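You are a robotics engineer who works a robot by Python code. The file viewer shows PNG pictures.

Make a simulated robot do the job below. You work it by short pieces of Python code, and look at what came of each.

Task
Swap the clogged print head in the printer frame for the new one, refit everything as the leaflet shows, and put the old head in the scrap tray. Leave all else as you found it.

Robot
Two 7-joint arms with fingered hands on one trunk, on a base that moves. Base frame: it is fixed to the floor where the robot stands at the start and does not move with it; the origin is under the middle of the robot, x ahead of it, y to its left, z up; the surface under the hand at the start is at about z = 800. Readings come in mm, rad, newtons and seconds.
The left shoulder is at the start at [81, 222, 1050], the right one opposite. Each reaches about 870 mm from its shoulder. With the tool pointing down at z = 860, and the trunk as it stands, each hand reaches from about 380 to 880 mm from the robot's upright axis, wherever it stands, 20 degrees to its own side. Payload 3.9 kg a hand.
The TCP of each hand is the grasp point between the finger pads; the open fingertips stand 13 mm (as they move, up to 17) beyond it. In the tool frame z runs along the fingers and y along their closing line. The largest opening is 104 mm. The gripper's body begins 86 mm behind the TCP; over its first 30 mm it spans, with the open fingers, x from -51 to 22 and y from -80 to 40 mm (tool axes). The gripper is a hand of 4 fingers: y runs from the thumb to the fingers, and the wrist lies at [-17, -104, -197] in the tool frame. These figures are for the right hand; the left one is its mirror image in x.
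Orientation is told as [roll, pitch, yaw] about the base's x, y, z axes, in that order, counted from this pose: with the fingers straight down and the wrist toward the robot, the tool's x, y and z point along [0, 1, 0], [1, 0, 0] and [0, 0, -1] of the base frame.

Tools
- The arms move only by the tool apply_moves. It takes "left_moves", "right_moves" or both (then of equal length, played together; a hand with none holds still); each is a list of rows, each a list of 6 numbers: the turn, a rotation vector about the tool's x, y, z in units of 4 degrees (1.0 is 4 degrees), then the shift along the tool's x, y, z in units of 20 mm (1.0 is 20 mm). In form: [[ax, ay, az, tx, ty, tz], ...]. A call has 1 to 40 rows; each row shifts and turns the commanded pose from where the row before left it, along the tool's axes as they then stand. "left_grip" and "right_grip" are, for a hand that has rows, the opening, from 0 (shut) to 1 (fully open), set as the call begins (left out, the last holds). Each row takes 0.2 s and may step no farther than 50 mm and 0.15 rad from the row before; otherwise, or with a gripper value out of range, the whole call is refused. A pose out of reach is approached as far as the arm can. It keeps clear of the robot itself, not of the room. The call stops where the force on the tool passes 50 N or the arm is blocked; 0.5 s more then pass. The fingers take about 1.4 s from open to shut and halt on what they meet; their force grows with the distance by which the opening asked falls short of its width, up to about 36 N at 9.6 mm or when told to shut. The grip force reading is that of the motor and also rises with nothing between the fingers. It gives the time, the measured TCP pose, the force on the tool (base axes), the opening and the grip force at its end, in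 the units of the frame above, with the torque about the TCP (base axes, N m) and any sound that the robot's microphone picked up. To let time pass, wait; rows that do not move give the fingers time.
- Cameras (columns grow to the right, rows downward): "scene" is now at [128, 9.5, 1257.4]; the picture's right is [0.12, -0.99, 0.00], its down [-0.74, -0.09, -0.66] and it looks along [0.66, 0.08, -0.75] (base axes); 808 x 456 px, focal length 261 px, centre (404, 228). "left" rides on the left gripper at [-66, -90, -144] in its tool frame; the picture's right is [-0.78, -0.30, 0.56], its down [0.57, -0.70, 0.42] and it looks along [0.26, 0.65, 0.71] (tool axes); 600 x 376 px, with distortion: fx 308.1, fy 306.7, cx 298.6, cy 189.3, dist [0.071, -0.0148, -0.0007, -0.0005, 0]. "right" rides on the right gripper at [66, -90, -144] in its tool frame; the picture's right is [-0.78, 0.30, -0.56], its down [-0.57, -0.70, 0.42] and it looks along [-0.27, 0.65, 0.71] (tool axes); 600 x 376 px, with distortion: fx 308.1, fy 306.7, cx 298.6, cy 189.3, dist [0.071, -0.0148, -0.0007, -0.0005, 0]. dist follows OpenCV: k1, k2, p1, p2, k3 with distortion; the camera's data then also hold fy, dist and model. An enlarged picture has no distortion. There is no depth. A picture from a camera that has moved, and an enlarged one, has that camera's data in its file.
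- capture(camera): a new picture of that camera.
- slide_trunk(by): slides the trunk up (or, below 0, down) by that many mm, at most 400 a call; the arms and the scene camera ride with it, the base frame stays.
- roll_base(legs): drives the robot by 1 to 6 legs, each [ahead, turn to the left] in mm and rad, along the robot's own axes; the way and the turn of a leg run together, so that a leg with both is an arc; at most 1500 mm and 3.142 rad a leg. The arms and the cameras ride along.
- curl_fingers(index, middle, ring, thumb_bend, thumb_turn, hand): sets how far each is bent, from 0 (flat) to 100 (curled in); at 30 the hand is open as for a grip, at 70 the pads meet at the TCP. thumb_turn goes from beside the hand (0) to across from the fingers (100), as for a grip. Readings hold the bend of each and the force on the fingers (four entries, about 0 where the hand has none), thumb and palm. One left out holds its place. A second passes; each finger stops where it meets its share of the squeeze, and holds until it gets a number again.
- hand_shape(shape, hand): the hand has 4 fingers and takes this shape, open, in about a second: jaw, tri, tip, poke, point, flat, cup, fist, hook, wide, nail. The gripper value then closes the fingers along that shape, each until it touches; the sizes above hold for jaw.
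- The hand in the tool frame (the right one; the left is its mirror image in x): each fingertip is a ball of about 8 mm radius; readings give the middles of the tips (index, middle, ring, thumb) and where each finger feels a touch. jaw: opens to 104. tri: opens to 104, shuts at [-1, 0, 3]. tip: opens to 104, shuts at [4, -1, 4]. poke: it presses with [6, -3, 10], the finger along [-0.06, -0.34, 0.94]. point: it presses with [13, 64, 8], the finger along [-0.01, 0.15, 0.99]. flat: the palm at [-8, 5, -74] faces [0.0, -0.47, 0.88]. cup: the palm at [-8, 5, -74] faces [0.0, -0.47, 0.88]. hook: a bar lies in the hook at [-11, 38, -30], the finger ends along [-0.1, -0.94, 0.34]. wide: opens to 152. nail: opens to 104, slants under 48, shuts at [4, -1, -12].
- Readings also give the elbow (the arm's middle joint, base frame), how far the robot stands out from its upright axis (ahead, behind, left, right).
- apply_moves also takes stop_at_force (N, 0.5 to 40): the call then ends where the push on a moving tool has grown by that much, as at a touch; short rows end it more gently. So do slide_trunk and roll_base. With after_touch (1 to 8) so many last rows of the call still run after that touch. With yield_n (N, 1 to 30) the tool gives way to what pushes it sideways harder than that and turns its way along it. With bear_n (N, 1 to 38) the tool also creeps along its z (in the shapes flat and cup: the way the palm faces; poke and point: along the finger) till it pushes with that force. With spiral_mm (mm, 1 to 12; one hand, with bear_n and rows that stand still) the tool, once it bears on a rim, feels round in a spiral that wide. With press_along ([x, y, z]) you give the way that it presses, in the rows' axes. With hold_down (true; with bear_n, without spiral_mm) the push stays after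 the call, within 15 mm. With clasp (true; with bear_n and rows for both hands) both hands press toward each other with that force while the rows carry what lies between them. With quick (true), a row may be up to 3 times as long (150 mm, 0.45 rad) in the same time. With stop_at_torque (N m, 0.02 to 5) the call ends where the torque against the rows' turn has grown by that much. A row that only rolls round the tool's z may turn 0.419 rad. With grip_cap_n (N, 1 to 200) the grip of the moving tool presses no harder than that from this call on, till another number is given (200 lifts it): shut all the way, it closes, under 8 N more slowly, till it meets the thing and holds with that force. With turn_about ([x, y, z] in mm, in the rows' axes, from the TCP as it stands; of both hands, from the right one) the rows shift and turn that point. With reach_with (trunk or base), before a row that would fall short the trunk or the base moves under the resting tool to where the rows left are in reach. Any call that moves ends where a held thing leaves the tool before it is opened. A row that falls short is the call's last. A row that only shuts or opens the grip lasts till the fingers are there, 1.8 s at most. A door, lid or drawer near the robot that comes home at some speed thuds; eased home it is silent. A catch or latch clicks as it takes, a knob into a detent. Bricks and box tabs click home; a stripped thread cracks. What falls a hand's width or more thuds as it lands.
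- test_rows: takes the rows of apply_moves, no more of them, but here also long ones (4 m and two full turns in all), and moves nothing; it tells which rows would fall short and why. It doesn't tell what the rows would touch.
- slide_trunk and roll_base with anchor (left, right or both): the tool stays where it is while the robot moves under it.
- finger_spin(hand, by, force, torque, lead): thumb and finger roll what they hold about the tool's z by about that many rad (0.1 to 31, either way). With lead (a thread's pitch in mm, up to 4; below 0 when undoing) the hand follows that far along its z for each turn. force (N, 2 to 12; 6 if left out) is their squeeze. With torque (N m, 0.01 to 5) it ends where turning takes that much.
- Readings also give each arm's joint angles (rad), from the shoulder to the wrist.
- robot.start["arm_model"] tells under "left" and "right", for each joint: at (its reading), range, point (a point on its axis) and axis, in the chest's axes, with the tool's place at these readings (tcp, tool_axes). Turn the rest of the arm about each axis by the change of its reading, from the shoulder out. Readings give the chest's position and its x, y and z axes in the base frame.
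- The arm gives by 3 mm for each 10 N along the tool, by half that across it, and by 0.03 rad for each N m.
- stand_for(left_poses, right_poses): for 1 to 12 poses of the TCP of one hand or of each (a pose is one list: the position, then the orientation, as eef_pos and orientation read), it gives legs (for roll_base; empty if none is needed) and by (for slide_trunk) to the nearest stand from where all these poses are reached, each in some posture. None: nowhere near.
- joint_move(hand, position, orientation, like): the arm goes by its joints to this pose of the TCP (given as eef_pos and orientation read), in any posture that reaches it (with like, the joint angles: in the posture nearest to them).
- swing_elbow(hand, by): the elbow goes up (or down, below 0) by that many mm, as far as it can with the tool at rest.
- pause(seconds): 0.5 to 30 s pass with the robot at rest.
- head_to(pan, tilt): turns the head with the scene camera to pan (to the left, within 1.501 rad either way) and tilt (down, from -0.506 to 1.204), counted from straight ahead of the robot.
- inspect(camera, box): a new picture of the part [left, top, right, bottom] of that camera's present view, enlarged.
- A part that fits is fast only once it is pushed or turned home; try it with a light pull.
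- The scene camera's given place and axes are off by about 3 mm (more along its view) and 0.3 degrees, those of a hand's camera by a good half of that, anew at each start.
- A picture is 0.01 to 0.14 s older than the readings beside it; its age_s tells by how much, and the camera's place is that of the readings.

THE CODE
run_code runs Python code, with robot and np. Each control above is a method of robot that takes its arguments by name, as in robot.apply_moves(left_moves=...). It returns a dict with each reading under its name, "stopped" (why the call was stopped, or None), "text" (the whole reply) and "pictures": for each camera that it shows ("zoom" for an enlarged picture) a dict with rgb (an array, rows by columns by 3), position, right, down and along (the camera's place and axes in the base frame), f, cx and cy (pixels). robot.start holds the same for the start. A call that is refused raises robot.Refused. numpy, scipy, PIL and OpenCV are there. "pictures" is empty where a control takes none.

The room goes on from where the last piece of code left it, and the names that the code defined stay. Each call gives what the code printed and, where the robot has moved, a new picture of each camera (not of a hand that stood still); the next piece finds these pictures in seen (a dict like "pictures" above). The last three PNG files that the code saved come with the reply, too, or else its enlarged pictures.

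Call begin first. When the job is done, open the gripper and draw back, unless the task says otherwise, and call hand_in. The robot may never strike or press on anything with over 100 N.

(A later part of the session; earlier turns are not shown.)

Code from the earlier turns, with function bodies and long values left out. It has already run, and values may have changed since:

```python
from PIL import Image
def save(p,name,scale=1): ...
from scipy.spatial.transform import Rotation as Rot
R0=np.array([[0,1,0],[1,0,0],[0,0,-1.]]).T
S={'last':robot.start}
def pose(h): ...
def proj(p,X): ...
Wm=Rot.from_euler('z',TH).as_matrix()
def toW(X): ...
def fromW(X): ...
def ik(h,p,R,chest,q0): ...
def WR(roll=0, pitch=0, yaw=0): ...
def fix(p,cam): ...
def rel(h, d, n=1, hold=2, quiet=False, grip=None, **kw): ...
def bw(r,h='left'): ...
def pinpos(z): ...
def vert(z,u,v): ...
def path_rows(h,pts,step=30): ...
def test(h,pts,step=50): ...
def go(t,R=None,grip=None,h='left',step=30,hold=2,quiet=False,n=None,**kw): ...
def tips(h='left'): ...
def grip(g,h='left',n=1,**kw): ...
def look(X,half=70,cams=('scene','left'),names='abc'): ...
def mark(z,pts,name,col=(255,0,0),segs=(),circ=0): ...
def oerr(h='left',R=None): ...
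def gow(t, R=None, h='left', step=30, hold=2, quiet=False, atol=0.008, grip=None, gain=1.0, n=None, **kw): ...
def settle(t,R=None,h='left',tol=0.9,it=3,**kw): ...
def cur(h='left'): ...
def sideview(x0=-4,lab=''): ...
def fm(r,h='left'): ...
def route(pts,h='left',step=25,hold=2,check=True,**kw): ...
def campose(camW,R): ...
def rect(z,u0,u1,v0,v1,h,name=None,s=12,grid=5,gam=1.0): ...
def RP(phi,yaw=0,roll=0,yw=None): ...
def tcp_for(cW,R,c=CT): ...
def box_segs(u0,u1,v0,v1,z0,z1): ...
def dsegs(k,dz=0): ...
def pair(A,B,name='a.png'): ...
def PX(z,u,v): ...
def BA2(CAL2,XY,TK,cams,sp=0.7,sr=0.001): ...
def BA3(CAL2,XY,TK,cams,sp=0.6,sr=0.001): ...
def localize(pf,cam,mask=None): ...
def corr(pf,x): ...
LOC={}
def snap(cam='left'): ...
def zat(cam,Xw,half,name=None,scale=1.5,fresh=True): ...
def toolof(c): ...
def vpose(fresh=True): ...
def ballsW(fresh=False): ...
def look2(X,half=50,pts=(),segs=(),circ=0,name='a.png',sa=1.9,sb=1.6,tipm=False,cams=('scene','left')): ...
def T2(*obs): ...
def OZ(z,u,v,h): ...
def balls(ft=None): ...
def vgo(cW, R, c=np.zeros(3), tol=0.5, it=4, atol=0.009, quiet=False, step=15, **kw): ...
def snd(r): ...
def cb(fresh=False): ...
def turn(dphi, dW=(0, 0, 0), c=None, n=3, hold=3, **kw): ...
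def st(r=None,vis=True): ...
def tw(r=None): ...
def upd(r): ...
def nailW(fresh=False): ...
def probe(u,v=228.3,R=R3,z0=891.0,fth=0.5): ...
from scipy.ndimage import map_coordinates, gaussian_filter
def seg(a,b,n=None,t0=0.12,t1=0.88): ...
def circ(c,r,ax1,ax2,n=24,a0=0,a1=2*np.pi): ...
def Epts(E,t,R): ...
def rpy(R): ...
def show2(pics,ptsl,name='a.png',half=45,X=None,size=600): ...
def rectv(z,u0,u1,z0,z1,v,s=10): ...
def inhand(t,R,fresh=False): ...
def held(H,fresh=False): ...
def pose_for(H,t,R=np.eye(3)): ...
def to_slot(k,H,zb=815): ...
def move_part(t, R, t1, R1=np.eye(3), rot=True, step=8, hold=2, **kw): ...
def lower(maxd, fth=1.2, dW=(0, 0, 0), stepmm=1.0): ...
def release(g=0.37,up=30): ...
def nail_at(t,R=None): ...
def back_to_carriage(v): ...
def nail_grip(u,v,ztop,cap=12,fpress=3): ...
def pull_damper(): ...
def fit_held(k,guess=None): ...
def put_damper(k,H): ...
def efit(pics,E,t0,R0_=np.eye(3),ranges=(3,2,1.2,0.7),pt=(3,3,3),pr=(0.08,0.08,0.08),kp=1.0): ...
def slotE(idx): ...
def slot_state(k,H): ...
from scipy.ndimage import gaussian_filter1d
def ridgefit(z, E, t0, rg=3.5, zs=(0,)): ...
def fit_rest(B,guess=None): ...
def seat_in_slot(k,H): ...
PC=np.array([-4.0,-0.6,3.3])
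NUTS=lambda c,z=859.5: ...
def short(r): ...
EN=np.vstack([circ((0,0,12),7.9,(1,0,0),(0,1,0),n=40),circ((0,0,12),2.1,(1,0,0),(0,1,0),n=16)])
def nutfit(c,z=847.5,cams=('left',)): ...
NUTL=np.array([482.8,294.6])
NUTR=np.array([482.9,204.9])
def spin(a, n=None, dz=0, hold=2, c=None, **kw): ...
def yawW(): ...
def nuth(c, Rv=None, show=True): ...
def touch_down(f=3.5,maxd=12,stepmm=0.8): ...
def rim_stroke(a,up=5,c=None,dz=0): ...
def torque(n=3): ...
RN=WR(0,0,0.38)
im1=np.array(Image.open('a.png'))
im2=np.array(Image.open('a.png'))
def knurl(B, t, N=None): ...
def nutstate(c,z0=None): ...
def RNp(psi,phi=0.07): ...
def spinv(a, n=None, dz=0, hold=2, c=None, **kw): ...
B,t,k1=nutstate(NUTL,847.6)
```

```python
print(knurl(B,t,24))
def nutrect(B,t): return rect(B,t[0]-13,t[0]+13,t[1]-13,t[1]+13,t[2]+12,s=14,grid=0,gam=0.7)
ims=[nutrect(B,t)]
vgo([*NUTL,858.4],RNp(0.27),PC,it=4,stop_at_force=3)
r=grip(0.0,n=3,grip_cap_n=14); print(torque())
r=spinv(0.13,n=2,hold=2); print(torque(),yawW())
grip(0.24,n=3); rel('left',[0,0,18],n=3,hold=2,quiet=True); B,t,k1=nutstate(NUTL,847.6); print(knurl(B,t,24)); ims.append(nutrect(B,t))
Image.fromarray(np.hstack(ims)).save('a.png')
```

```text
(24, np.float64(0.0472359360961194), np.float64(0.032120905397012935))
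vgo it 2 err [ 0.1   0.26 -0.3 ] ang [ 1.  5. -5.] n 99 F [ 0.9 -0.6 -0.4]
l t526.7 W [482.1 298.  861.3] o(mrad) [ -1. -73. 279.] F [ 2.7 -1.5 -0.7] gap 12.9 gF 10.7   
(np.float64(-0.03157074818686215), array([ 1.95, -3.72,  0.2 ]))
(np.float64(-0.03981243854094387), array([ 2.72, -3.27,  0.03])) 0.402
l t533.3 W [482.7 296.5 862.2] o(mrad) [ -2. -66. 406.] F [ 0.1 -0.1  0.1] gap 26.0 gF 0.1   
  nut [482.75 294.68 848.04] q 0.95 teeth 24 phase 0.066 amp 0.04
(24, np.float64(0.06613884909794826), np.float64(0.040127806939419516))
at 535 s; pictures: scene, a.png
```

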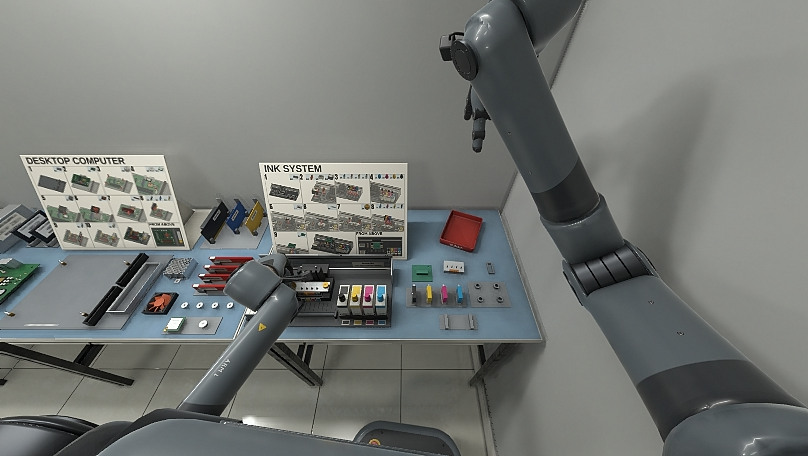

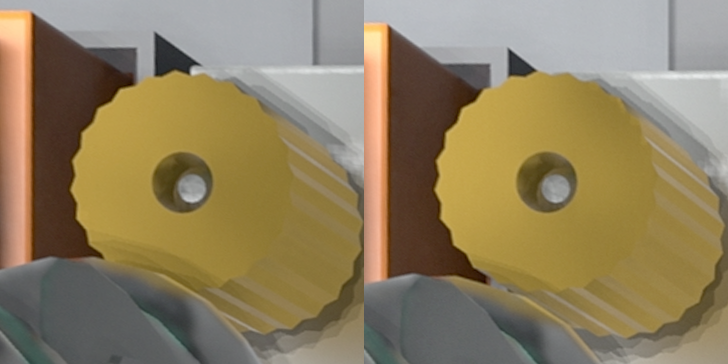

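```python
PC=np.array([-3.0,-1.0,3.3])
vgo([*NUTL,858.4],RNp(0.24),PC,it=4,stop_at_force=3)
r=grip(0.0,n=4,grip_cap_n=20); T,F=torque(); print(T,F); st(); tw()
for i in range(7):
    r=spinv(0.1,n=1,hold=1); T,F=torque(2); print('yaw %.2f T %.3f'%(yawW(),T),r['left_finger_gap'],snd(r),end=''); st(); tw()
    if r['stopped'] or np.abs(F).max()>8 or cb()[1][2]>862: break
grip(0.24,n=3); rel('left',[0,0,18],n=3,hold=2,quiet=True); B,t,k1=nutstate(NUTL,847.6); print(knurl(B,t,24)); Image.fromarray(nutrect(B,t)).save('a.png')
```

```text
vgo it 4 err [-0.14  0.22 -0.37] ang [-2.  1.  3.] n 102 F [-0.7  0.6  0.5]
l t541.0 W [483.3 296.  862.7] o(mrad) [  1. -70. 239.] F [-0.9 -3.5 -0.2] gap 7.5 gF 19.8   
0.05477473337929226 [-0.51 -3.47  0.25]
   Fm [-0.5 -3.5  0.6] fing [18.0, 18.6] bend [69.0, 66.0] idx [494.7 290.6 858. ] th [469.7 292.4 858. ]  
     touch [(0, array([490.9, 292.9, 858.1]), 'ang -3', 'side 2.3'), (3, array([475.2, 295.4, 858.3]), 'ang -4', 'side 3.0')]
yaw 0.34 T 0.002 7.6 []   Fm [-0.5 -3.6 -0.3] fing [17.3, 18.2] bend [69.0, 66.0] idx [494.6 290.8 858.6] th [470.6 292.3 857.7]  
     touch [(0, array([490.1, 292.9, 858.6]), 'ang 1', 'side 2.0'), (3, array([474.6, 292.8, 857.2]), 'ang 7', 'side 0.6')]
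yaw 0.44 T -0.048 7.5 []   Fm [ 1.8 -4.9  0. ] fing [20.3, 18.2] bend [69.0, 66.0] idx [494.8 291.6 858.4] th [470.8 291.5 857.7]  
     touch [(0, array([490.7, 293.2, 857.9]), 'ang 7', 'side 1.6'), (3, array([473.3, 291.4, 854.5]), 'ang 52', 'side -0.1')]
yaw 0.53 T -0.208 6.6 []   Fm [ 2.5 -4.  -0. ] fing [24.3, 21.5] bend [70.0, 66.0] idx [495.1 292.5 858.3] th [469.9 291.  858.4]  
     touch [(0, array([490.6, 294.3, 857.5]), 'ang 10', 'side 1.8'), (3, array([471.4, 289.9, 851.6]), 'ang 77', 'side -1.1')]
yaw 0.62 T -0.387 6.3 []   Fm [ 3.7 -3.6 -0.1] fing [29.2, 24.6] bend [69.0, 66.0] idx [495.2 294.  858.5] th [469.6 289.1 857.7]  
     touch [(0, array([490.6, 296.5, 857.7]), 'ang 10', 'side 2.5'), (3, array([470.8, 286.8, 849.3]), 'ang 82', 'side -2.3')]
yaw 0.72 T -0.459 5.7 []   Fm [ 3.8 -1.2 -0.2] fing [30.8, 28.1] bend [69.0, 66.0] idx [496.  296.3 858. ] th [469.8 288.5 857.8]  
     touch [(0, array([490.7, 297.1, 858.2]), 'ang -2', 'side 0.8'), (3, array([470.4, 285.4, 848.7]), 'ang 87', 'side -3.1')]
yaw 0.83 T -0.303 5.8 []   Fm [0.3 3.3 1.1] fing [23.9, 24.5] bend [68.0, 66.0] idx [493.5 302.1 858.6] th [469.9 289.4 857.6]  
     touch [(0, array([489.1, 300.5, 858.8]), 'ang -3', 'side -1.6'), (3, array([470. , 286.1, 847.9]), 'ang 89', 'side -3.3')]
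yaw 0.93 T -0.268 6.0 []   Fm [-3.7  6.1  1.8] fing [21.0, 24.7] bend [68.0, 66.0] idx [491.1 303.2 858.6] th [469.3 288.6 858.1]  
     touch [(0, array([488. , 300.3, 858.6]), 'ang -0', 'side -2.9'), (3, array([470.2, 285.2, 849.5]), 'ang 84', 'side -3.4')]
l t555.1 W [479.5 299.4 862.6] o(mrad) [ 11. -69. 934.] F [-0.2 -0.1  0.2] gap 25.3 gF 0.1   
  nut [483.16 294.59 847.42] q 0.95 teeth 24 phase 0.038 amp 0.06
(24, np.float64(0.037723896141880583), np.float64(0.05779418072763446))
at 556 s; pictures: scene, left, a.png
```

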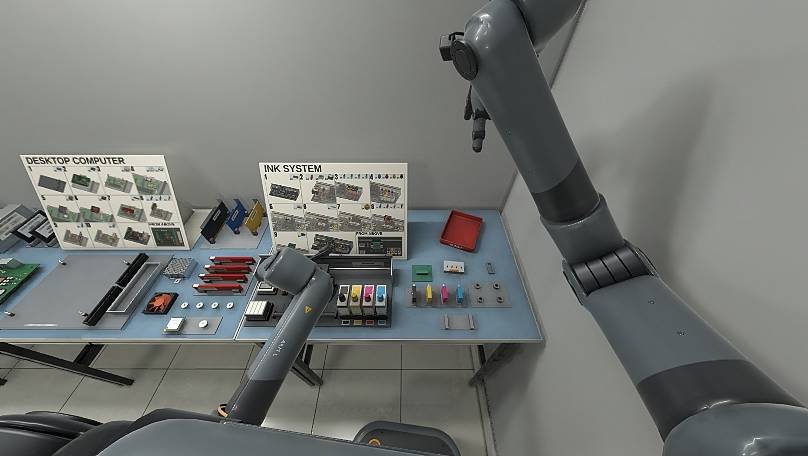

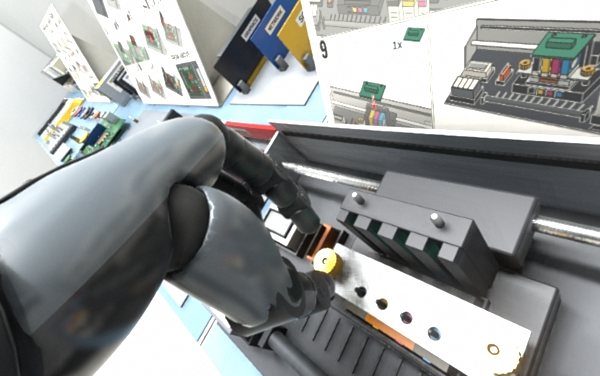

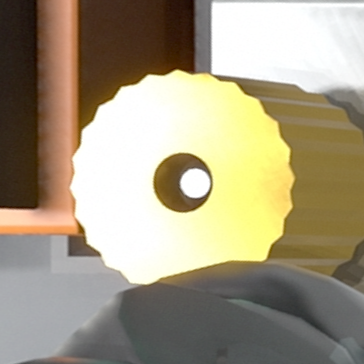

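```python
ET=circ((0,0,0),1.05,(1,0,0),(0,1,0),n=24); EH=circ((0,0,12),2.15,(1,0,0),(0,1,0),n=30)
def studdepth(B,t,show=None):
    th,_,qh=efit([B],EH,t,pt=(2,2,0.001),pr=(1e-4,)*3,ranges=(0.5,0.3,0.25)); c=th+[0,0,12]
    res=[efit([B],ET,c-[0,0,d],pt=(0.02,0.02,3),pr=(1e-4,)*3,ranges=(0.35,0.25,0.2)) for d in np.arange(0.4,3.0,0.3)]
    def sc(tt):
        a=proj(B,fromW(ET[:,:3]*0.7+tt)); b=proj(B,fromW(ET[:,:3]*1.3+tt)); g=np.asarray(B['rgb'],float)[...,2]
        return np.median(map_coordinates(g,[a[:,1],a[:,0]],order=1))-np.median(map_coordinates(g,[b[:,1],b[:,0]],order=1))
    ts=max(res,key=lambda o:sc(o[0]))[0]; print('  stud depth %.2f'%(c[2]-ts[2]),'contrast %.0f'%sc(ts))
    if show: show2([B],[np.vstack([EH[:,:3]+th,ET[:,:3]+ts])],X=c,half=4,size=300,name=show)
    return c[2]-ts[2]
studdepth(B,t)
RN=WR(0,0,0.38); route([(tcp_for([*NUTL,885],RN,PC),RN)])
B,t,k=nutstate(NUTL,847.8); studdepth(B,t,'a.png'); im1=np.array(Image.open('a.png'))
route([(tcp_for([*NUTL,915],RN,PC),RN),(tcp_for([*NUTR,915],RN,PC),RN),(tcp_for([*NUTR,890],RN,PC),RN)])
B,t,k=nutstate(NUTR,847.8); studdepth(B,t,'a.png'); im2=np.array(Image.open('a.png')); Image.fromarray(np.hstack([im1,im2])).save('a.png')
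```

```text
stud depth 1.10 contrast 224
l t557.8 W [482.8 296.2 886.3] o(mrad) [ -4.   1. 380.] F [ 0.1 -0.9  0. ] gap 25.1 gF 0.0   
  elbow [3.3, 352.4, 1032.7] [-0.321, 0.487, -0.161, 2.152, -0.042, -1.269, 0.834]
  nut [482.69 294.65 848.16] q 0.95 teeth 24 phase 0.035 amp 0.05
  stud depth 1.12 contrast 74
l t559.9 W [482.9 207.3 894.8] o(mrad) [  3.  -4. 379.] F [-0.2 -0.9  0.3] gap 25.1 gF 0.0   
  elbow [34.6, 325.4, 1016.3] [-0.215, 0.408, -0.382, 2.152, -0.234, -1.412, 0.965]
  nut [482.93 204.92 847.19] q 0.96 teeth 24 phase 0.256 amp 0.05
  stud depth 1.07 contrast 120
at 560 s; pictures: scene, left, a.png
```

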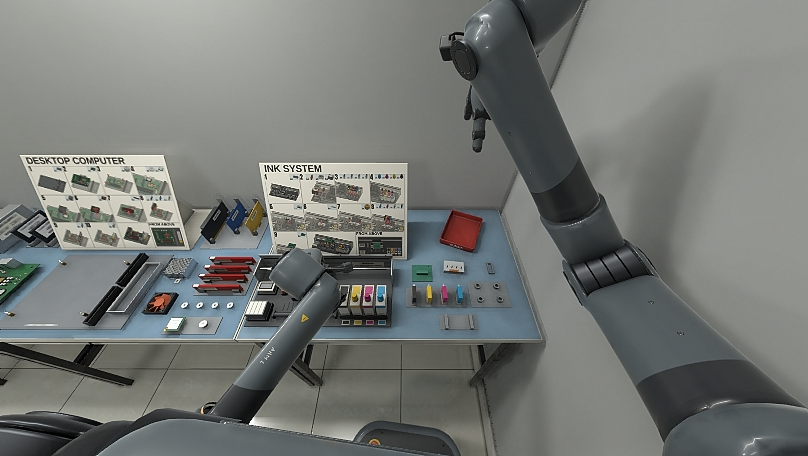

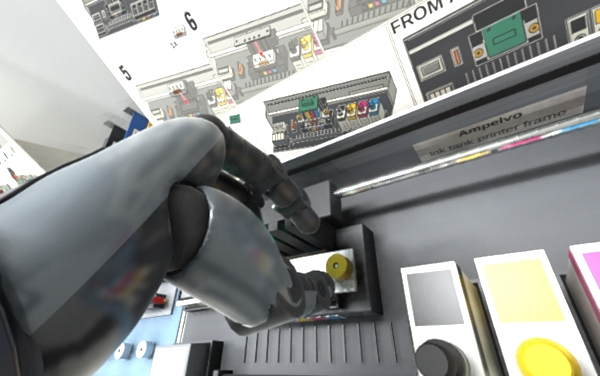

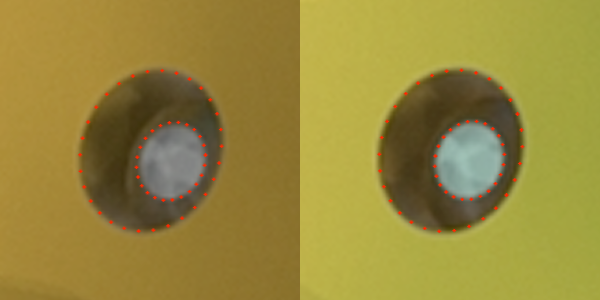

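```python
def RG(psi,phi=0.12,rho=0.0): return Wm@Rot.from_euler('z',psi).as_matrix()@Rot.from_euler('y',-phi).as_matrix()@Rot.from_euler('x',rho).as_matrix()@R0
print('tool x up with rho>0:',RG(0,0,0.3)[:,0])
ch=np.array(S['last']['chest position']); qs=np.array(S['last']['left_joint angles'])
for name,c,psis,rho in (('L',NUTL,np.arange(0,-2.4,-0.35),0.3),('R+',NUTR,np.arange(0.4,3.3,0.35),0),('R-',NUTR,np.arange(0,-4.7,-0.5),0)):
    q=qs.copy(); print(name)
    for ps in psis:
        R=RG(ps,0.12,rho); q,e,m,j,el=ik('left',fromW(tcp_for([*c,858],R,PC)),R,ch,q); print('  %.2f'%ps,q,round(e,1),round(m,2),j,toW(el).round())
```

```text
tool x up with rho>0: [-0.11  0.95  0.3 ]
L
  0.00 [-0.39  0.23 -0.15  2.07 -0.32 -0.99  0.3 ] 0.0 0.45 4 [  13.  281. 1014.]
  -0.35 [-0.27  1.3  -0.6   2.08 -0.2  -0.66  1.11] 0.0 0.43 4 [ 101.  488. 1192.]
  -0.70 [-0.28  1.43 -0.6   2.   -0.22 -0.26  1.01] 0.0 0.51 4 [ 110.  497. 1226.]
  -1.05 [-0.16  1.51 -0.7   1.86 -0.27  0.13  0.91] 0.0 0.65 4 [ 130.  499. 1245.]
  -1.40 [ 0.03  1.5  -0.83  1.68 -0.41  0.51  0.85] 0.0 0.83 4 [ 154.  495. 1243.]
  -1.75 [ 0.22  1.43 -0.93  1.48 -0.56  0.87  0.75] 0.0 1.03 4 [ 182.  485. 1228.]
  -2.10 [ 0.4   1.33 -1.02  1.29 -0.71  1.19  0.61] 0.0 0.82 6 [ 216.  469. 1211.]
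R+
  0.40 [-0.35  0.1  -0.31  2.03 -0.54 -1.13  0.84] 0.0 0.48 4 [  22.  238. 1004.]
  0.75 [-0.25  0.1  -0.38  1.93 -0.7  -1.39  1.22] 0.0 0.5 2 [ 51. 235. 998.]
  1.10 [-0.13  0.02 -0.37  1.8  -0.79 -1.63  1.48] 0.0 0.37 6 [ 85. 209. 994.]
  1.45 [-0.   -0.12 -0.27  1.64 -0.88 -1.82  1.69] 0.0 0.19 6 [119. 168. 998.]
  1.80 [ 0.15 -0.24 -0.1   1.47 -0.93 -1.96  1.91] 0.0 0.04 6 [ 155.  133. 1011.]
  2.15 [ 0.35 -0.4   0.25  1.3  -1.07 -2.01  2.11] 0.9 0.0 2 [ 192.   87. 1039.]
  2.50 [ 0.66 -0.4   0.7   1.03 -1.13 -2.01  2.38] 27.2 0.0 2 [ 254.   78. 1075.]
  2.85 [ 1.01 -0.4   1.35  0.91 -1.37 -2.01  2.64] 12.0 0.0 2 [ 303.   63. 1129.]
  3.20 [ 1.44 -0.3   2.24  1.   -1.82 -1.75  2.86] 0.0 0.1 2 [ 346.   53. 1210.]
R-
  0.00 [-0.39  0.1  -0.19  2.12 -0.15 -0.99  0.27] 0.0 0.4 4 [  12.  242. 1007.]
  -0.50 [-0.31  0.1   0.01  2.13  0.43 -1.14 -0.46] 0.0 0.38 4 [  36.  246. 1002.]
  -1.00 [-0.17  0.28  0.1   2.01  0.9  -1.36 -0.87] 0.0 0.5 4 [  82.  298. 1007.]
  -1.50 [-0.    0.54  0.    1.82  1.28 -1.51 -1.19] 0.0 0.5 6 [ 142.  358. 1037.]
  -2.00 [ 0.29  0.9  -0.41  1.62  1.7  -1.51 -1.54] 0.0 0.5 6 [ 222.  412. 1113.]
  -2.50 [ 0.8   1.04 -1.09  1.45  2.03 -1.51 -1.97] 0.0 0.5 6 [ 309.  400. 1198.]
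  -3.00 [ 1.24  0.92 -1.71  1.37  2.21 -1.51 -2.39] 0.0 0.5 6 [ 369.  341. 1259.]
  -3.50 [ 1.33  0.83 -1.84  1.46  2.03 -1.58 -2.64] 0.0 0.36 7 [ 384.  313. 1269.]
  -4.00 [ 1.4   0.81 -1.94  1.64  1.78 -1.58 -2.85] 0.0 0.15 7 [ 389.  301. 1281.]
  -4.50 [ 1.6   0.74 -2.23  1.87  1.57 -1.4  -3.  ] 0.9 0.0 7 [ 398.  271. 1324.]
at 560 s; pictures: none, as the robot has not moved
```

```python
grip(0.2,n=2)
RL=lambda psi: RG(psi,0.12,0.3)
r=route([(tcp_for([*NUTR,930],RN,PC),RN),(tcp_for([*NUTL,935],RG(-0.4,0.1,0.1),PC),RG(-0.4,0.1,0.1)),(tcp_for([*NUTL,935],RL(-1.2),PC),RL(-1.2)),(tcp_for([*NUTL,935],RL(-2.05),PC),RL(-2.05)),(tcp_for([*NUTL,885],RL(-2.05),PC),RL(-2.05))])
B,t,k=nutstate(NUTL,847.8); print(LOC['left']['n'])
A,B=look2([*NUTL,865],70,segs=NUTS(NUTL),tipm=True)
```

```text
l t560.9 W [482.9 207.7 894.8] o(mrad) [  3.  -4. 379.] F [0.  0.1 0.1] gap 21.3 gF 0.1   
l t566.7 W [483.2 294.7 887.7] o(mrad) [  300.  -126. -2053.] F [-0.1 -0.3  0.3] gap 20.5 gF 0.0   
  elbow [107.5, 477.3, 1147.1] [0.04, 1.101, -0.176, 1.674, 1.911, -1.414, -1.934]
  nut [482.44 294.52 845.88] q 0.98 teeth 24 phase 0.038 amp 0.06
0
  loc n 282 0 vTCP [482.  294.8 887.1] balls [array([471.3, 280.9, 879.1]), array([491.6, 309.2, 878. ])]
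at 567 s; pictures: scene, left, a.png
```

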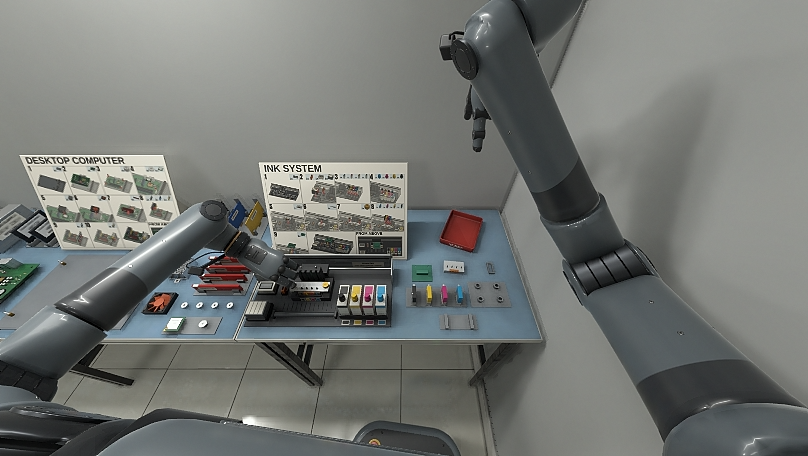

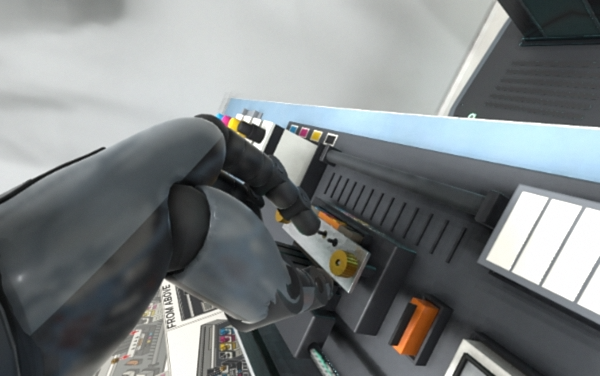

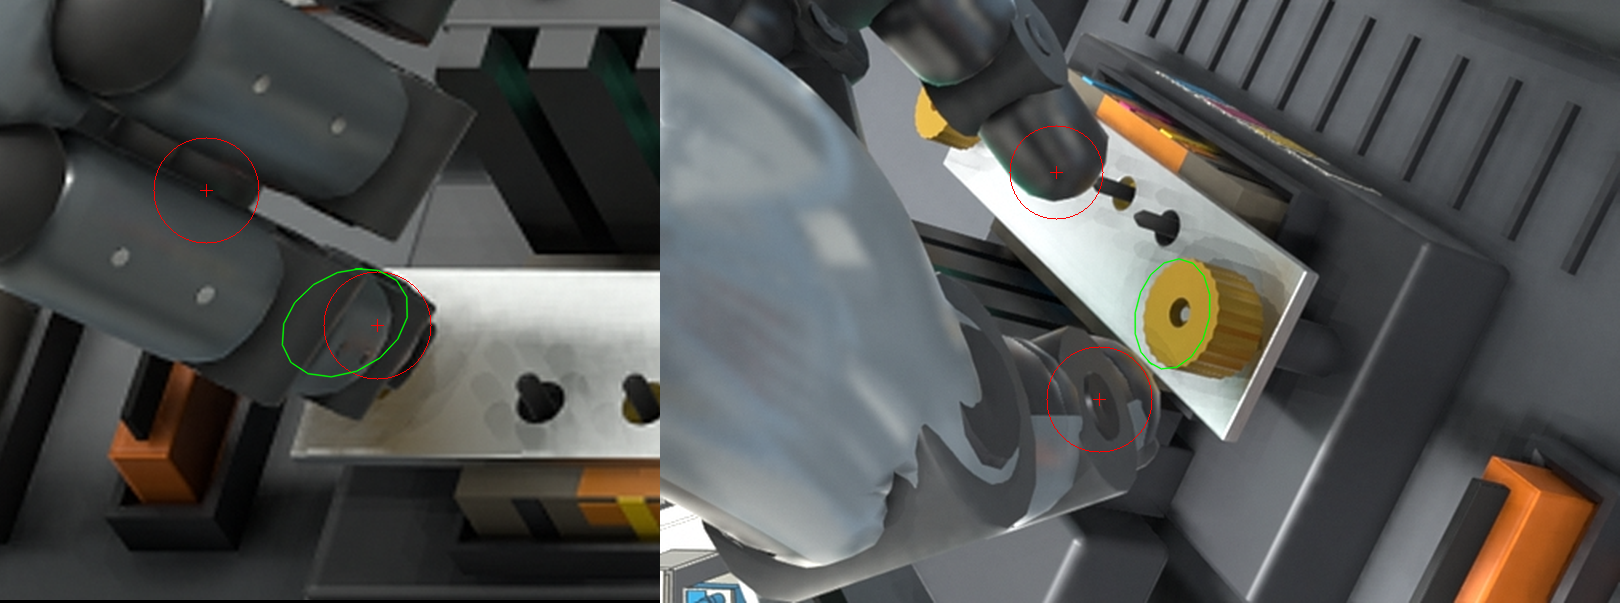

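```python
PLT=np.array([482.85,249.75,847.6]); EPF=np.vstack([seg((-14,-52,0),(-14,52,0),n=40,t0=.02,t1=.98),seg((14,-52,0),(14,52,0),n=40,t0=.02,t1=.98),seg((-14,-52,0),(14,-52,0),n=16,t0=0.03,t1=.97),seg((-14,52,0),(14,52,0),n=16,t0=0.03,t1=.97)]+[circ((-6,14*i-21,0),3.05,(1,0,0),(0,1,0),n=14) for i in range(4)])
LOCM={'E':EPF,'t':PLT,'at':np.array([483,275,850.]),'half':70}
_snap0=snap
def snap(cam='left'):
    c=_snap0(cam)
    if cam=='left' and LOC['left']['n']<40 and LOCM.get('E') is not None and np.linalg.norm(toW(c['position'])-LOCM['at'])<300:
        z=zat('left',LOCM['at'],LOCM['half'],fresh=False)
        t,R,q=efit([z],LOCM['E'],LOCM['t'],pt=(1.2,1.2,1.2),pr=(.0005,)*3,ranges=(2.2,1.4,0.8,0.5))
        LOC['left']['q']=q
        if q>0.25 and np.linalg.norm(t-LOCM['t'])<4.5:
            c=dict(c); c['position']=c['position']-fromW(t-LOCM['t']); LOC['left']['pic']=c; LOC['left']['n']=-int(q*100); LOC['left']['d']=t-LOCM['t']
    return c
RL=lambda psi: RG(psi,0.18,0.3)
vgo([*NUTL,872],RL(-2.05),PC,it=3); print(LOC['left'].get('d'))
B,t,k=nutstate(NUTL,847.8)
vgo([*(NUTL+[0.4,0.7]),861],RL(-2.05),PC,it=3,stop_at_force=3); st()
for i in range(6):
    r=rel('left',[0,0,-0.7],hold=2,quiet=True)
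    if max(r['left_finger forces'])>0.4 or cb(True)[0][2]<858.3: break
st(); tw(); print(r['left_finger forces'])
A,B=look2([*NUTL,860],50,segs=NUTS(NUTL))
```

```text
vgo it 3 err [-0.7  -1.24  0.04] ang [-1.  3. -2.] n -63 F [-0.2  0.3 -0.2]
[ 0.31  0.36 -0.3 ]
  nut [482.62 294.54 847.47] q 1.00 teeth 24 phase 0.042 amp 0.06
vgo it 2 err [-0.05  0.42 -0.07] ang [-3.  2. -4.] n -60 F [ 0.1 -0.3  0.7]
   Fm [-0.6 -0.6  0.5] fing [0.1, 0.0] bend [63.0, 63.0] idx [471.5 280.5 861.9] th [494.4 309.6 859.3]  
   Fm [-0.   0.2  1.1] fing [1.0, 0.1] bend [63.0, 63.0] idx [471.1 281.4 857.9] th [494.1 310.4 855.2]  
     touch [(0, array([469.5, 279.7, 849. ]), 'ang 80', 'side -1.8')]
[1.0, 0.0, 0.0, 0.0, 0.1, 0.1]
  loc n 271 -65 vTCP [484.5 294.6 861.2] balls [array([473.6, 280.3, 854.1]), array([493.8, 308.6, 851.2])]
at 575 s; pictures: scene, left, a.png
```

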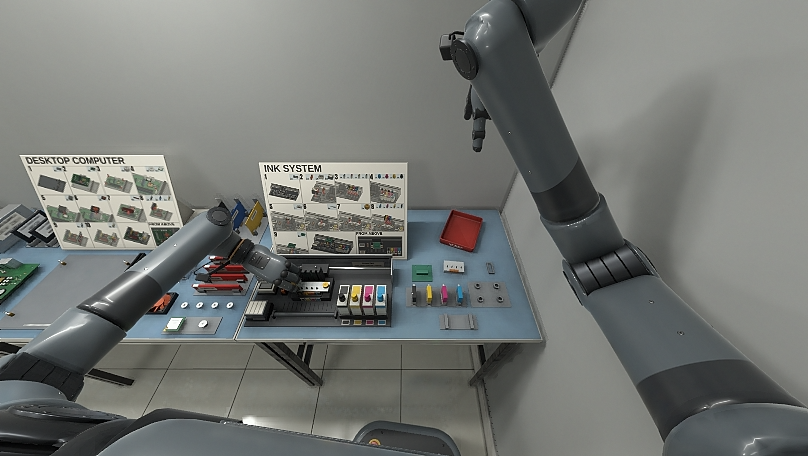

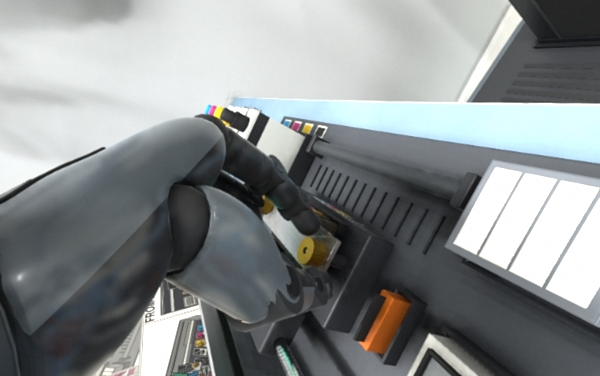

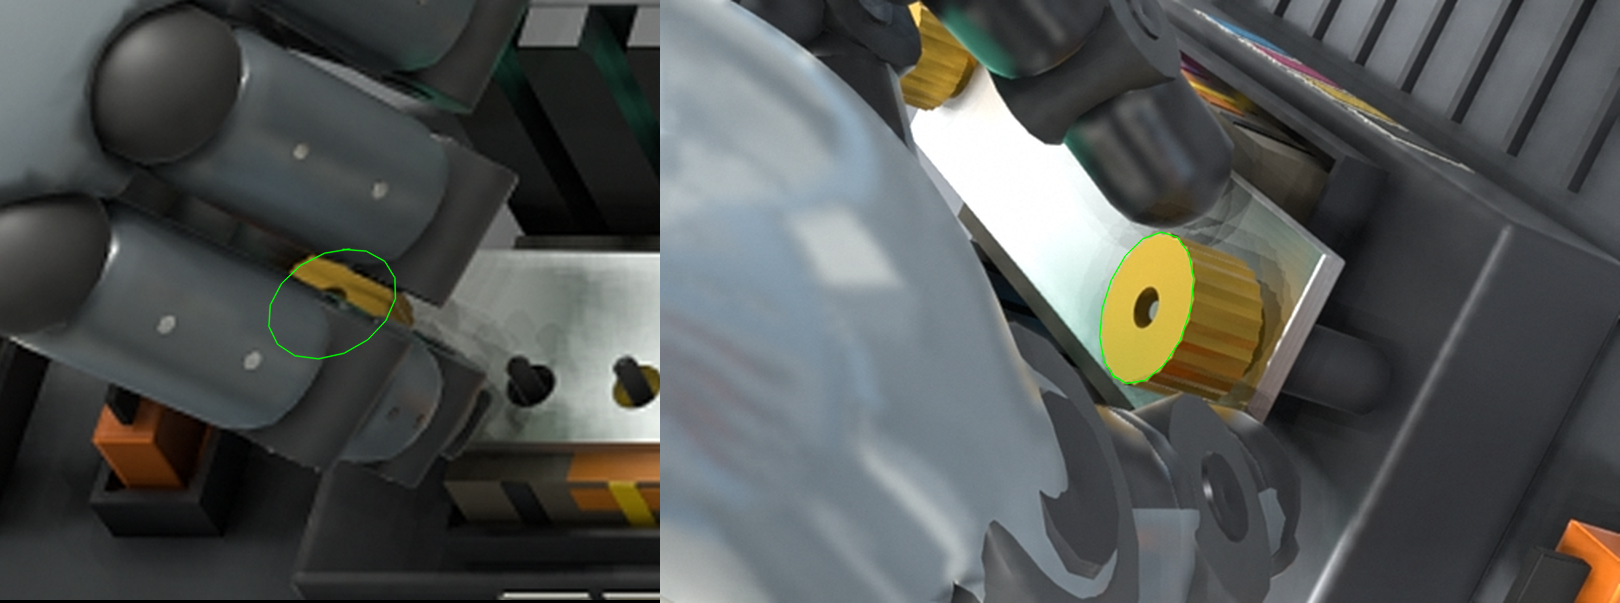

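```python
import inspect as _insp
print(S['last']['text'])
c=snap(); save(c['rgb'],'l.png') if False else None
B=zat('left',[*NUTL[:2],855],35)
from PIL import Image
Image.fromarray(np.asarray(c['rgb'])).save('l.png'); Image.fromarray(np.asarray(B['rgb'])).save('z.png')
st()
```

```text
time_s: 575.0
left_eef_pos: [447.2, 349.8, 861.2]
left_orientation: [0.3, -0.177, -1.928]
left_force: [-0.2, 0.6, 1.4]
left_mean force: [-0.06, 0.23, 1.09]
left_wrist_torque: [-0.02, 0.01, 0.02]
left_finger_gap: 20.5
left_gripper_force: 0.1
left_shape: tip
left_bend: [63.0, 93.0, 95.0, 63.0, 100.0]
left_finger forces: [1.0, 0.0, 0.0, 0.0, 0.1, 0.1]
left_fingertips: [[-7.4, 17.0, 4.4], [11.0, -3.4, -46.4], [30.1, -7.2, -54.3], [0.5, -19.2, 2.9]]
left_touch: [[-10.7, 17.7, 13.0], -, -, -]
left_joint angles: [0.079, 1.033, -0.211, 1.555, 1.911, -1.44, -2.002]
left_elbow: [115.0, 467.4, 1133.1]
right_eef_pos: [611.9, -73.3, 1244.6]
right_orientation: [0.001, 0.001, -0.001]
right_force: [1.0, -0.2, -0.1]
right_mean force: [0.07, -0.37, -0.38]
right_wrist_torque: [0.0, 0.03, -0.01]
right_finger_gap: 103.6
right_gripper_force: 0.0
right_shape: jaw
right_bend: [30.0, 30.0, 30.0, 30.0, 98.0]
right_finger forces: [0.0, 0.0, 0.0, 0.1, 0.1, 0.0]
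right_fingertips: [[12.4, 59.1, 2.5], [-11.3, 59.6, 4.2], [-34.5, 59.8, 0.1], [0.2, -60.3, 1.5]]
right_joint angles: [1.042, 0.33, -0.382, 1.789, 0.428, -2.004, 0.747]
right_elbow: [351.6, -253.0, 1175.1]
left joints allow a turn about the tool's z of: [1.745, -1.396]
trunk travel left (down, up): [-737.0, 203.0]
robot x, y, heading: [0.5, 2.9, -0.003]
stands out: [690.0, 235.0, 541.0, 320.0]
chest position: [-0.1, -0.1, 1284.0]
chest axes: [[1.0, 0.0, 0.0], [0.0, 1.0, -0.0001], [0.0, 0.0001, 1.0]]
head pan, tilt: [0.12, 0.846]
   Fm [-0.   0.2  1.1] fing [1.0, 0.1] bend [63.0, 63.0] idx [471.1 281.5 857.9] th [494.1 310.4 855.2]
at 575 s; pictures: l.png, z.png
```

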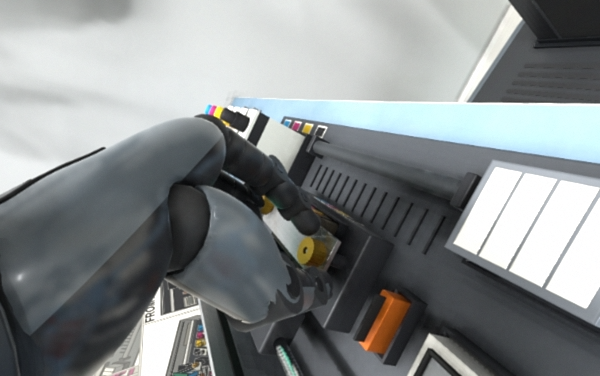

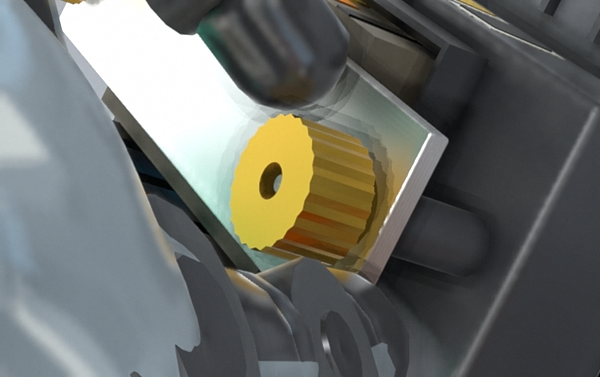

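```python
rel('left',[0.5,-0.5,0.3],hold=1,quiet=True)
r=grip(0.1,n=2,grip_cap_n=20); st(r); tw(r)
r=grip(0.0,n=1,grip_cap_n=20); r=upd(robot.pause(seconds=0.5)); st(r); tw(r); print(torque(2))
B=zat('left',[*NUTL[:2],855],35); save(B,'z.png',1.5)
```

```text
l t576.7 W [484.8 293.2 861.4] o(mrad) [  300.  -178. -2045.] F [-0.9  2.   3.3] gap 12.0 gF 10.6   
   Fm [-1.1  0.6  2.7] fing [18.2, 12.2] bend [69.0, 65.0] idx [472.7 285.9 858.3] th [492.2 304.9 857. ]  
     touch [(0, array([475. , 289.8, 855.9]), 'ang 48', 'side 4.0'), (3, array([488.6, 301. , 857.8]), 'ang -12', 'side -3.8')]
l t577.3 W [484.8 293.1 861.4] o(mrad) [  301.  -180. -2045.] F [-1.6  1.3  3. ] gap 11.3 gF 20.4   
   Fm [-1.4  0.8  2.6] fing [21.4, 17.7] bend [69.0, 65.0] idx [473.5 288.3 858.2] th [492.1 303.9 859. ]  
     touch [(0, array([475. , 289.6, 856.2]), 'ang 54', 'side 1.2'), (3, array([488.3, 300.9, 857.5]), 'ang 22', 'side -2.9')]
(np.float64(0.055086724970701564), array([-1.61,  1.18,  2.08]))
at 579 s; pictures: scene, left, z.png
```

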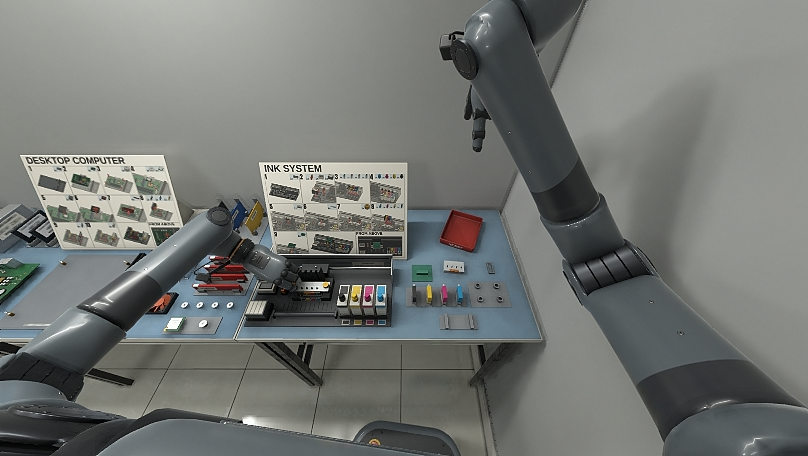

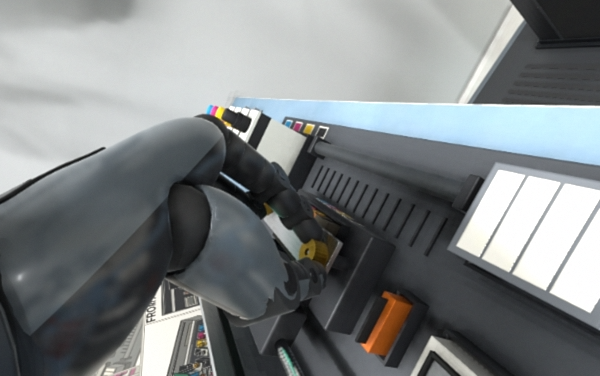

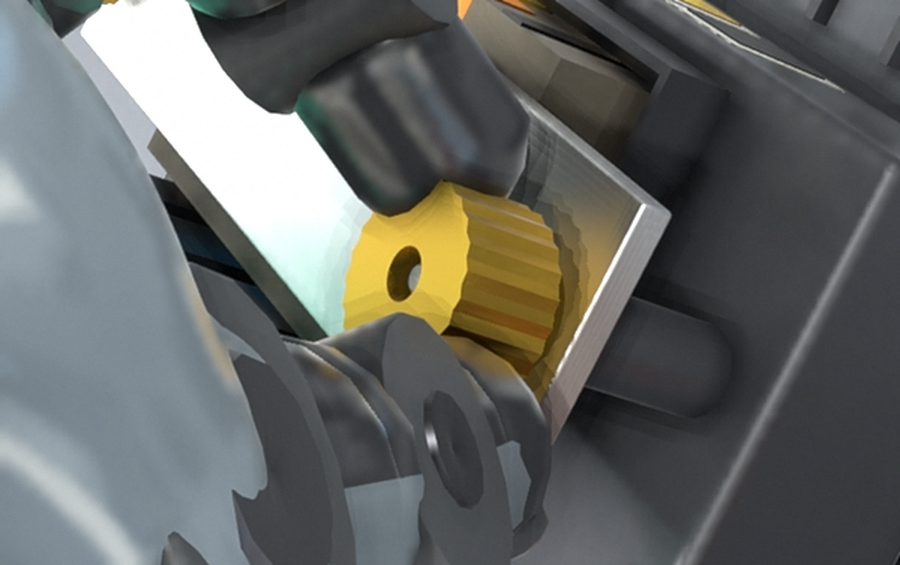

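```python
p,R=vpose(); cN=R.T@(fromW([*NUTL[:2],857])-p); print('nut in tool',cN.round(1),LOC['left']['n'])
for i in range(5):
    r=spinv(0.08,n=1,hold=2,c=cN); T,F=torque(1); print('yaw %.3f T %.3f'%(yawW(),T),F.round(1),r['left_finger_gap'],[r['left_finger forces'][k] for k in (0,4)],r['stopped'],snd(r))
    if r['stopped']: break
st(); tw()
B=zat('left',[*NUTL[:2],855],35); save(B,'z.png',1.5)
```

```text
nut in tool [-3.2 -0.7  4.4] -58
yaw -1.969 T -0.012 [-2.2  0.4  2.5] 11.1 [23.6, 17.5] None []
yaw -1.887 T -0.062 [-2.  -0.2  0.6] 11.1 [22.0, 18.2] None []
yaw -1.809 T -0.071 [-1.6  0.3 -0. ] 11.1 [22.3, 18.7] None []
yaw -1.730 T -0.070 [-0.9  0.3  0.7] 11.0 [23.2, 20.7] None []
yaw -1.650 T -0.071 [-0.6 -0.6  0.1] 11.2 [23.1, 20.2] None []
   Fm [-0.6 -0.6  0.1] fing [22.9, 20.2] bend [70.0, 65.0] idx [476.3 285.6 858.5] th [486.3 307.7 859. ]  
     touch [(0, array([478.1, 288.3, 859.8]), 'ang -35', 'side 2.7'), (3, array([484.1, 302.9, 858.1]), 'ang 23', 'side -4.8')]
at 585 s; pictures: scene, left, z.png
```

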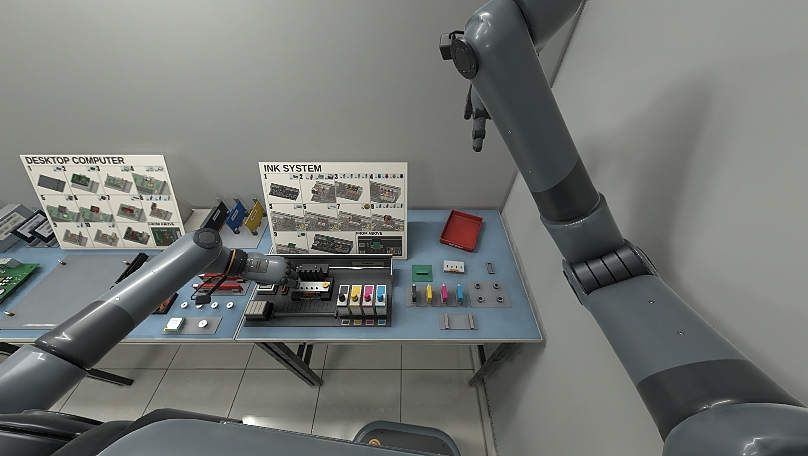

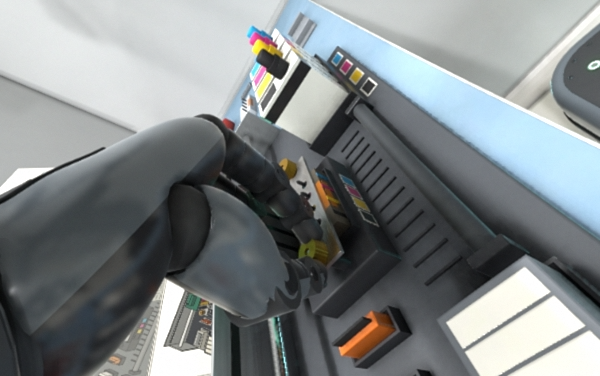

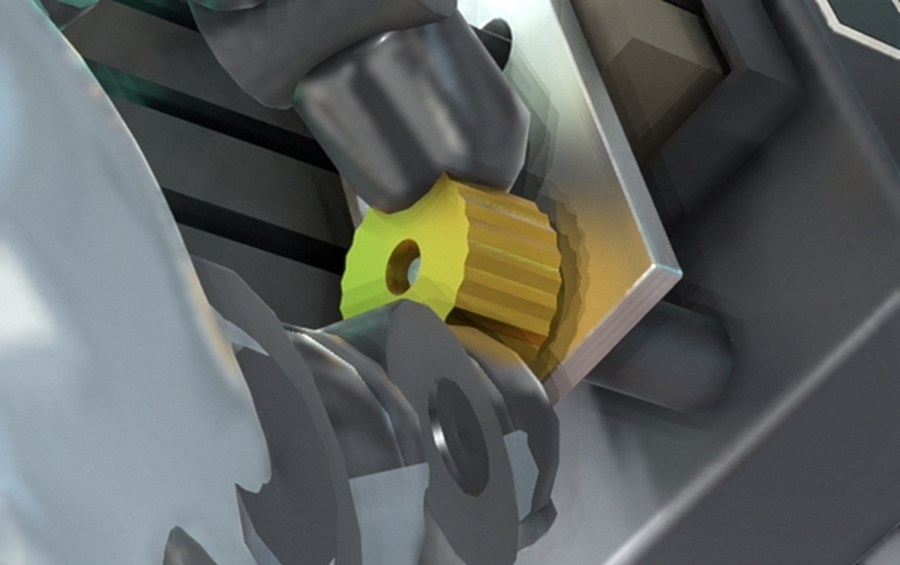

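```python
for i in range(5):
    r=spinv(0.12,n=1,hold=2,c=cN); T,F=torque(1); print('yaw %.3f T %.3f'%(yawW(),T),F.round(1),r['left_finger_gap'],[r['left_finger forces'][k] for k in (0,4)],r['stopped'],snd(r))
    if r['stopped'] or abs(T)>0.3 or np.linalg.norm(F)>10: break
st(); tw()
B=zat('left',[*NUTL[:2],855],35); save(B,'z.png',1.5)
```

```text
yaw -1.529 T -0.041 [-0.7 -0.5  0.2] 11.2 [22.4, 20.8] None []
yaw -1.411 T -0.019 [1.  0.4 0.6] 11.2 [22.0, 20.7] None []
yaw -1.289 T -0.080 [-0.4  0.  -0. ] 11.2 [21.8, 20.8] None []
yaw -1.171 T -0.005 [0.2 2.5 2.8] 9.6 [20.2, 20.1] None []
yaw -1.051 T -0.075 [-0.8  2.6  2.7] 10.4 [21.5, 21.3] None []
   Fm [-0.8  2.6  2.7] fing [21.2, 21.4] bend [69.0, 65.0] idx [485.9 284.  858.3] th [479.6 307.2 857.2]  
     touch [(0, array([484.3, 287.4, 857.4]), 'ang 30', 'side 3.4'), (3, array([481.2, 301.7, 857.6]), 'ang -14', 'side -5.5')]
at 591 s; pictures: scene, left, z.png
```

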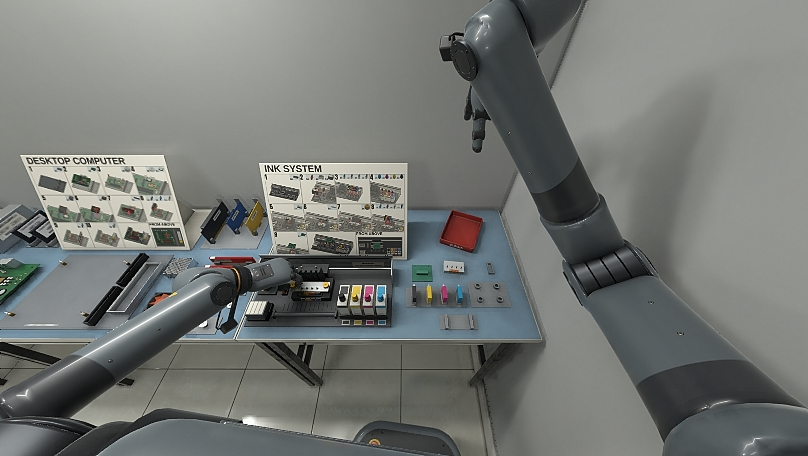

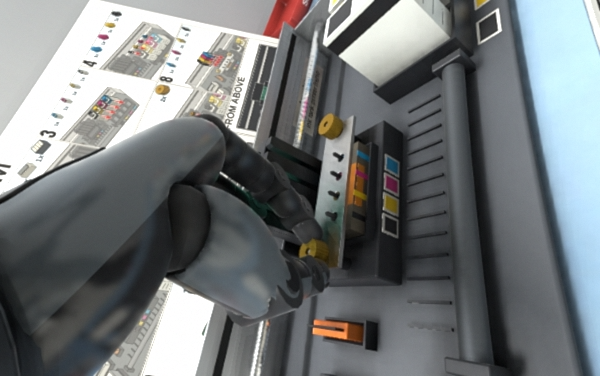

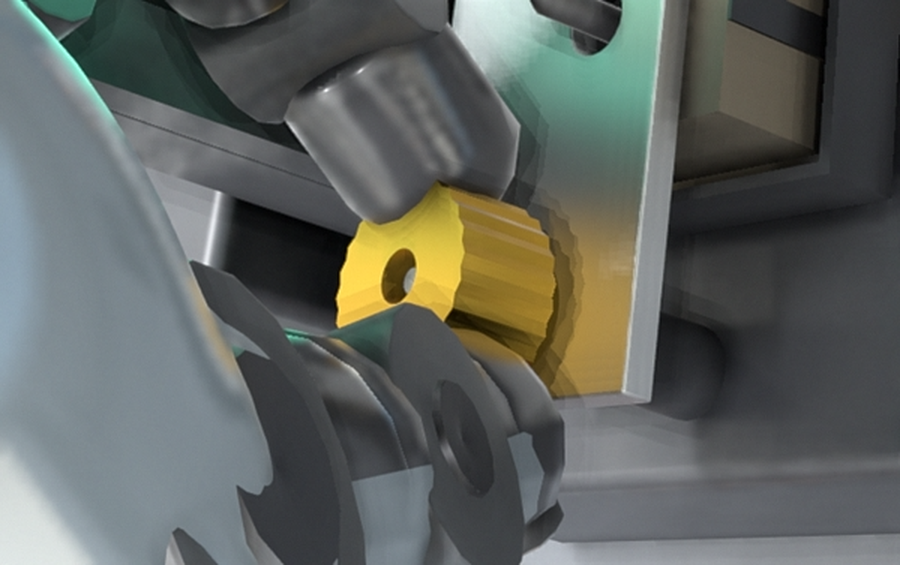

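```python
r=grip(0.24,n=2); st(r)
B,t,k=nutstate(NUTL[:2],847.6); print(knurl(B,t,24)); d=studdepth(B,t,show='s.png')
save(B,'z.png',1.5)
```

```text
l t592.9 W [486.5 295.  861.9] o(mrad) [  299.  -176. -1051.] F [ 0.5 -0.9  0.5] gap 27.5 gF 0.1   
   Fm [-0.5  0.8  1.6] fing [0.6, 0.0] bend [60.0, 59.0] idx [489.6 272.8 858.4] th [475.1 314.3 854.2]  
  nut [482.89 294.85 847.54] q 0.98 teeth 24 phase 0.119 amp 0.07
(24, np.float64(0.11867277665079516), np.float64(0.06818423910151336))
  stud depth 0.90 contrast 81
at 593 s; pictures: scene, left, s.png, z.png
```

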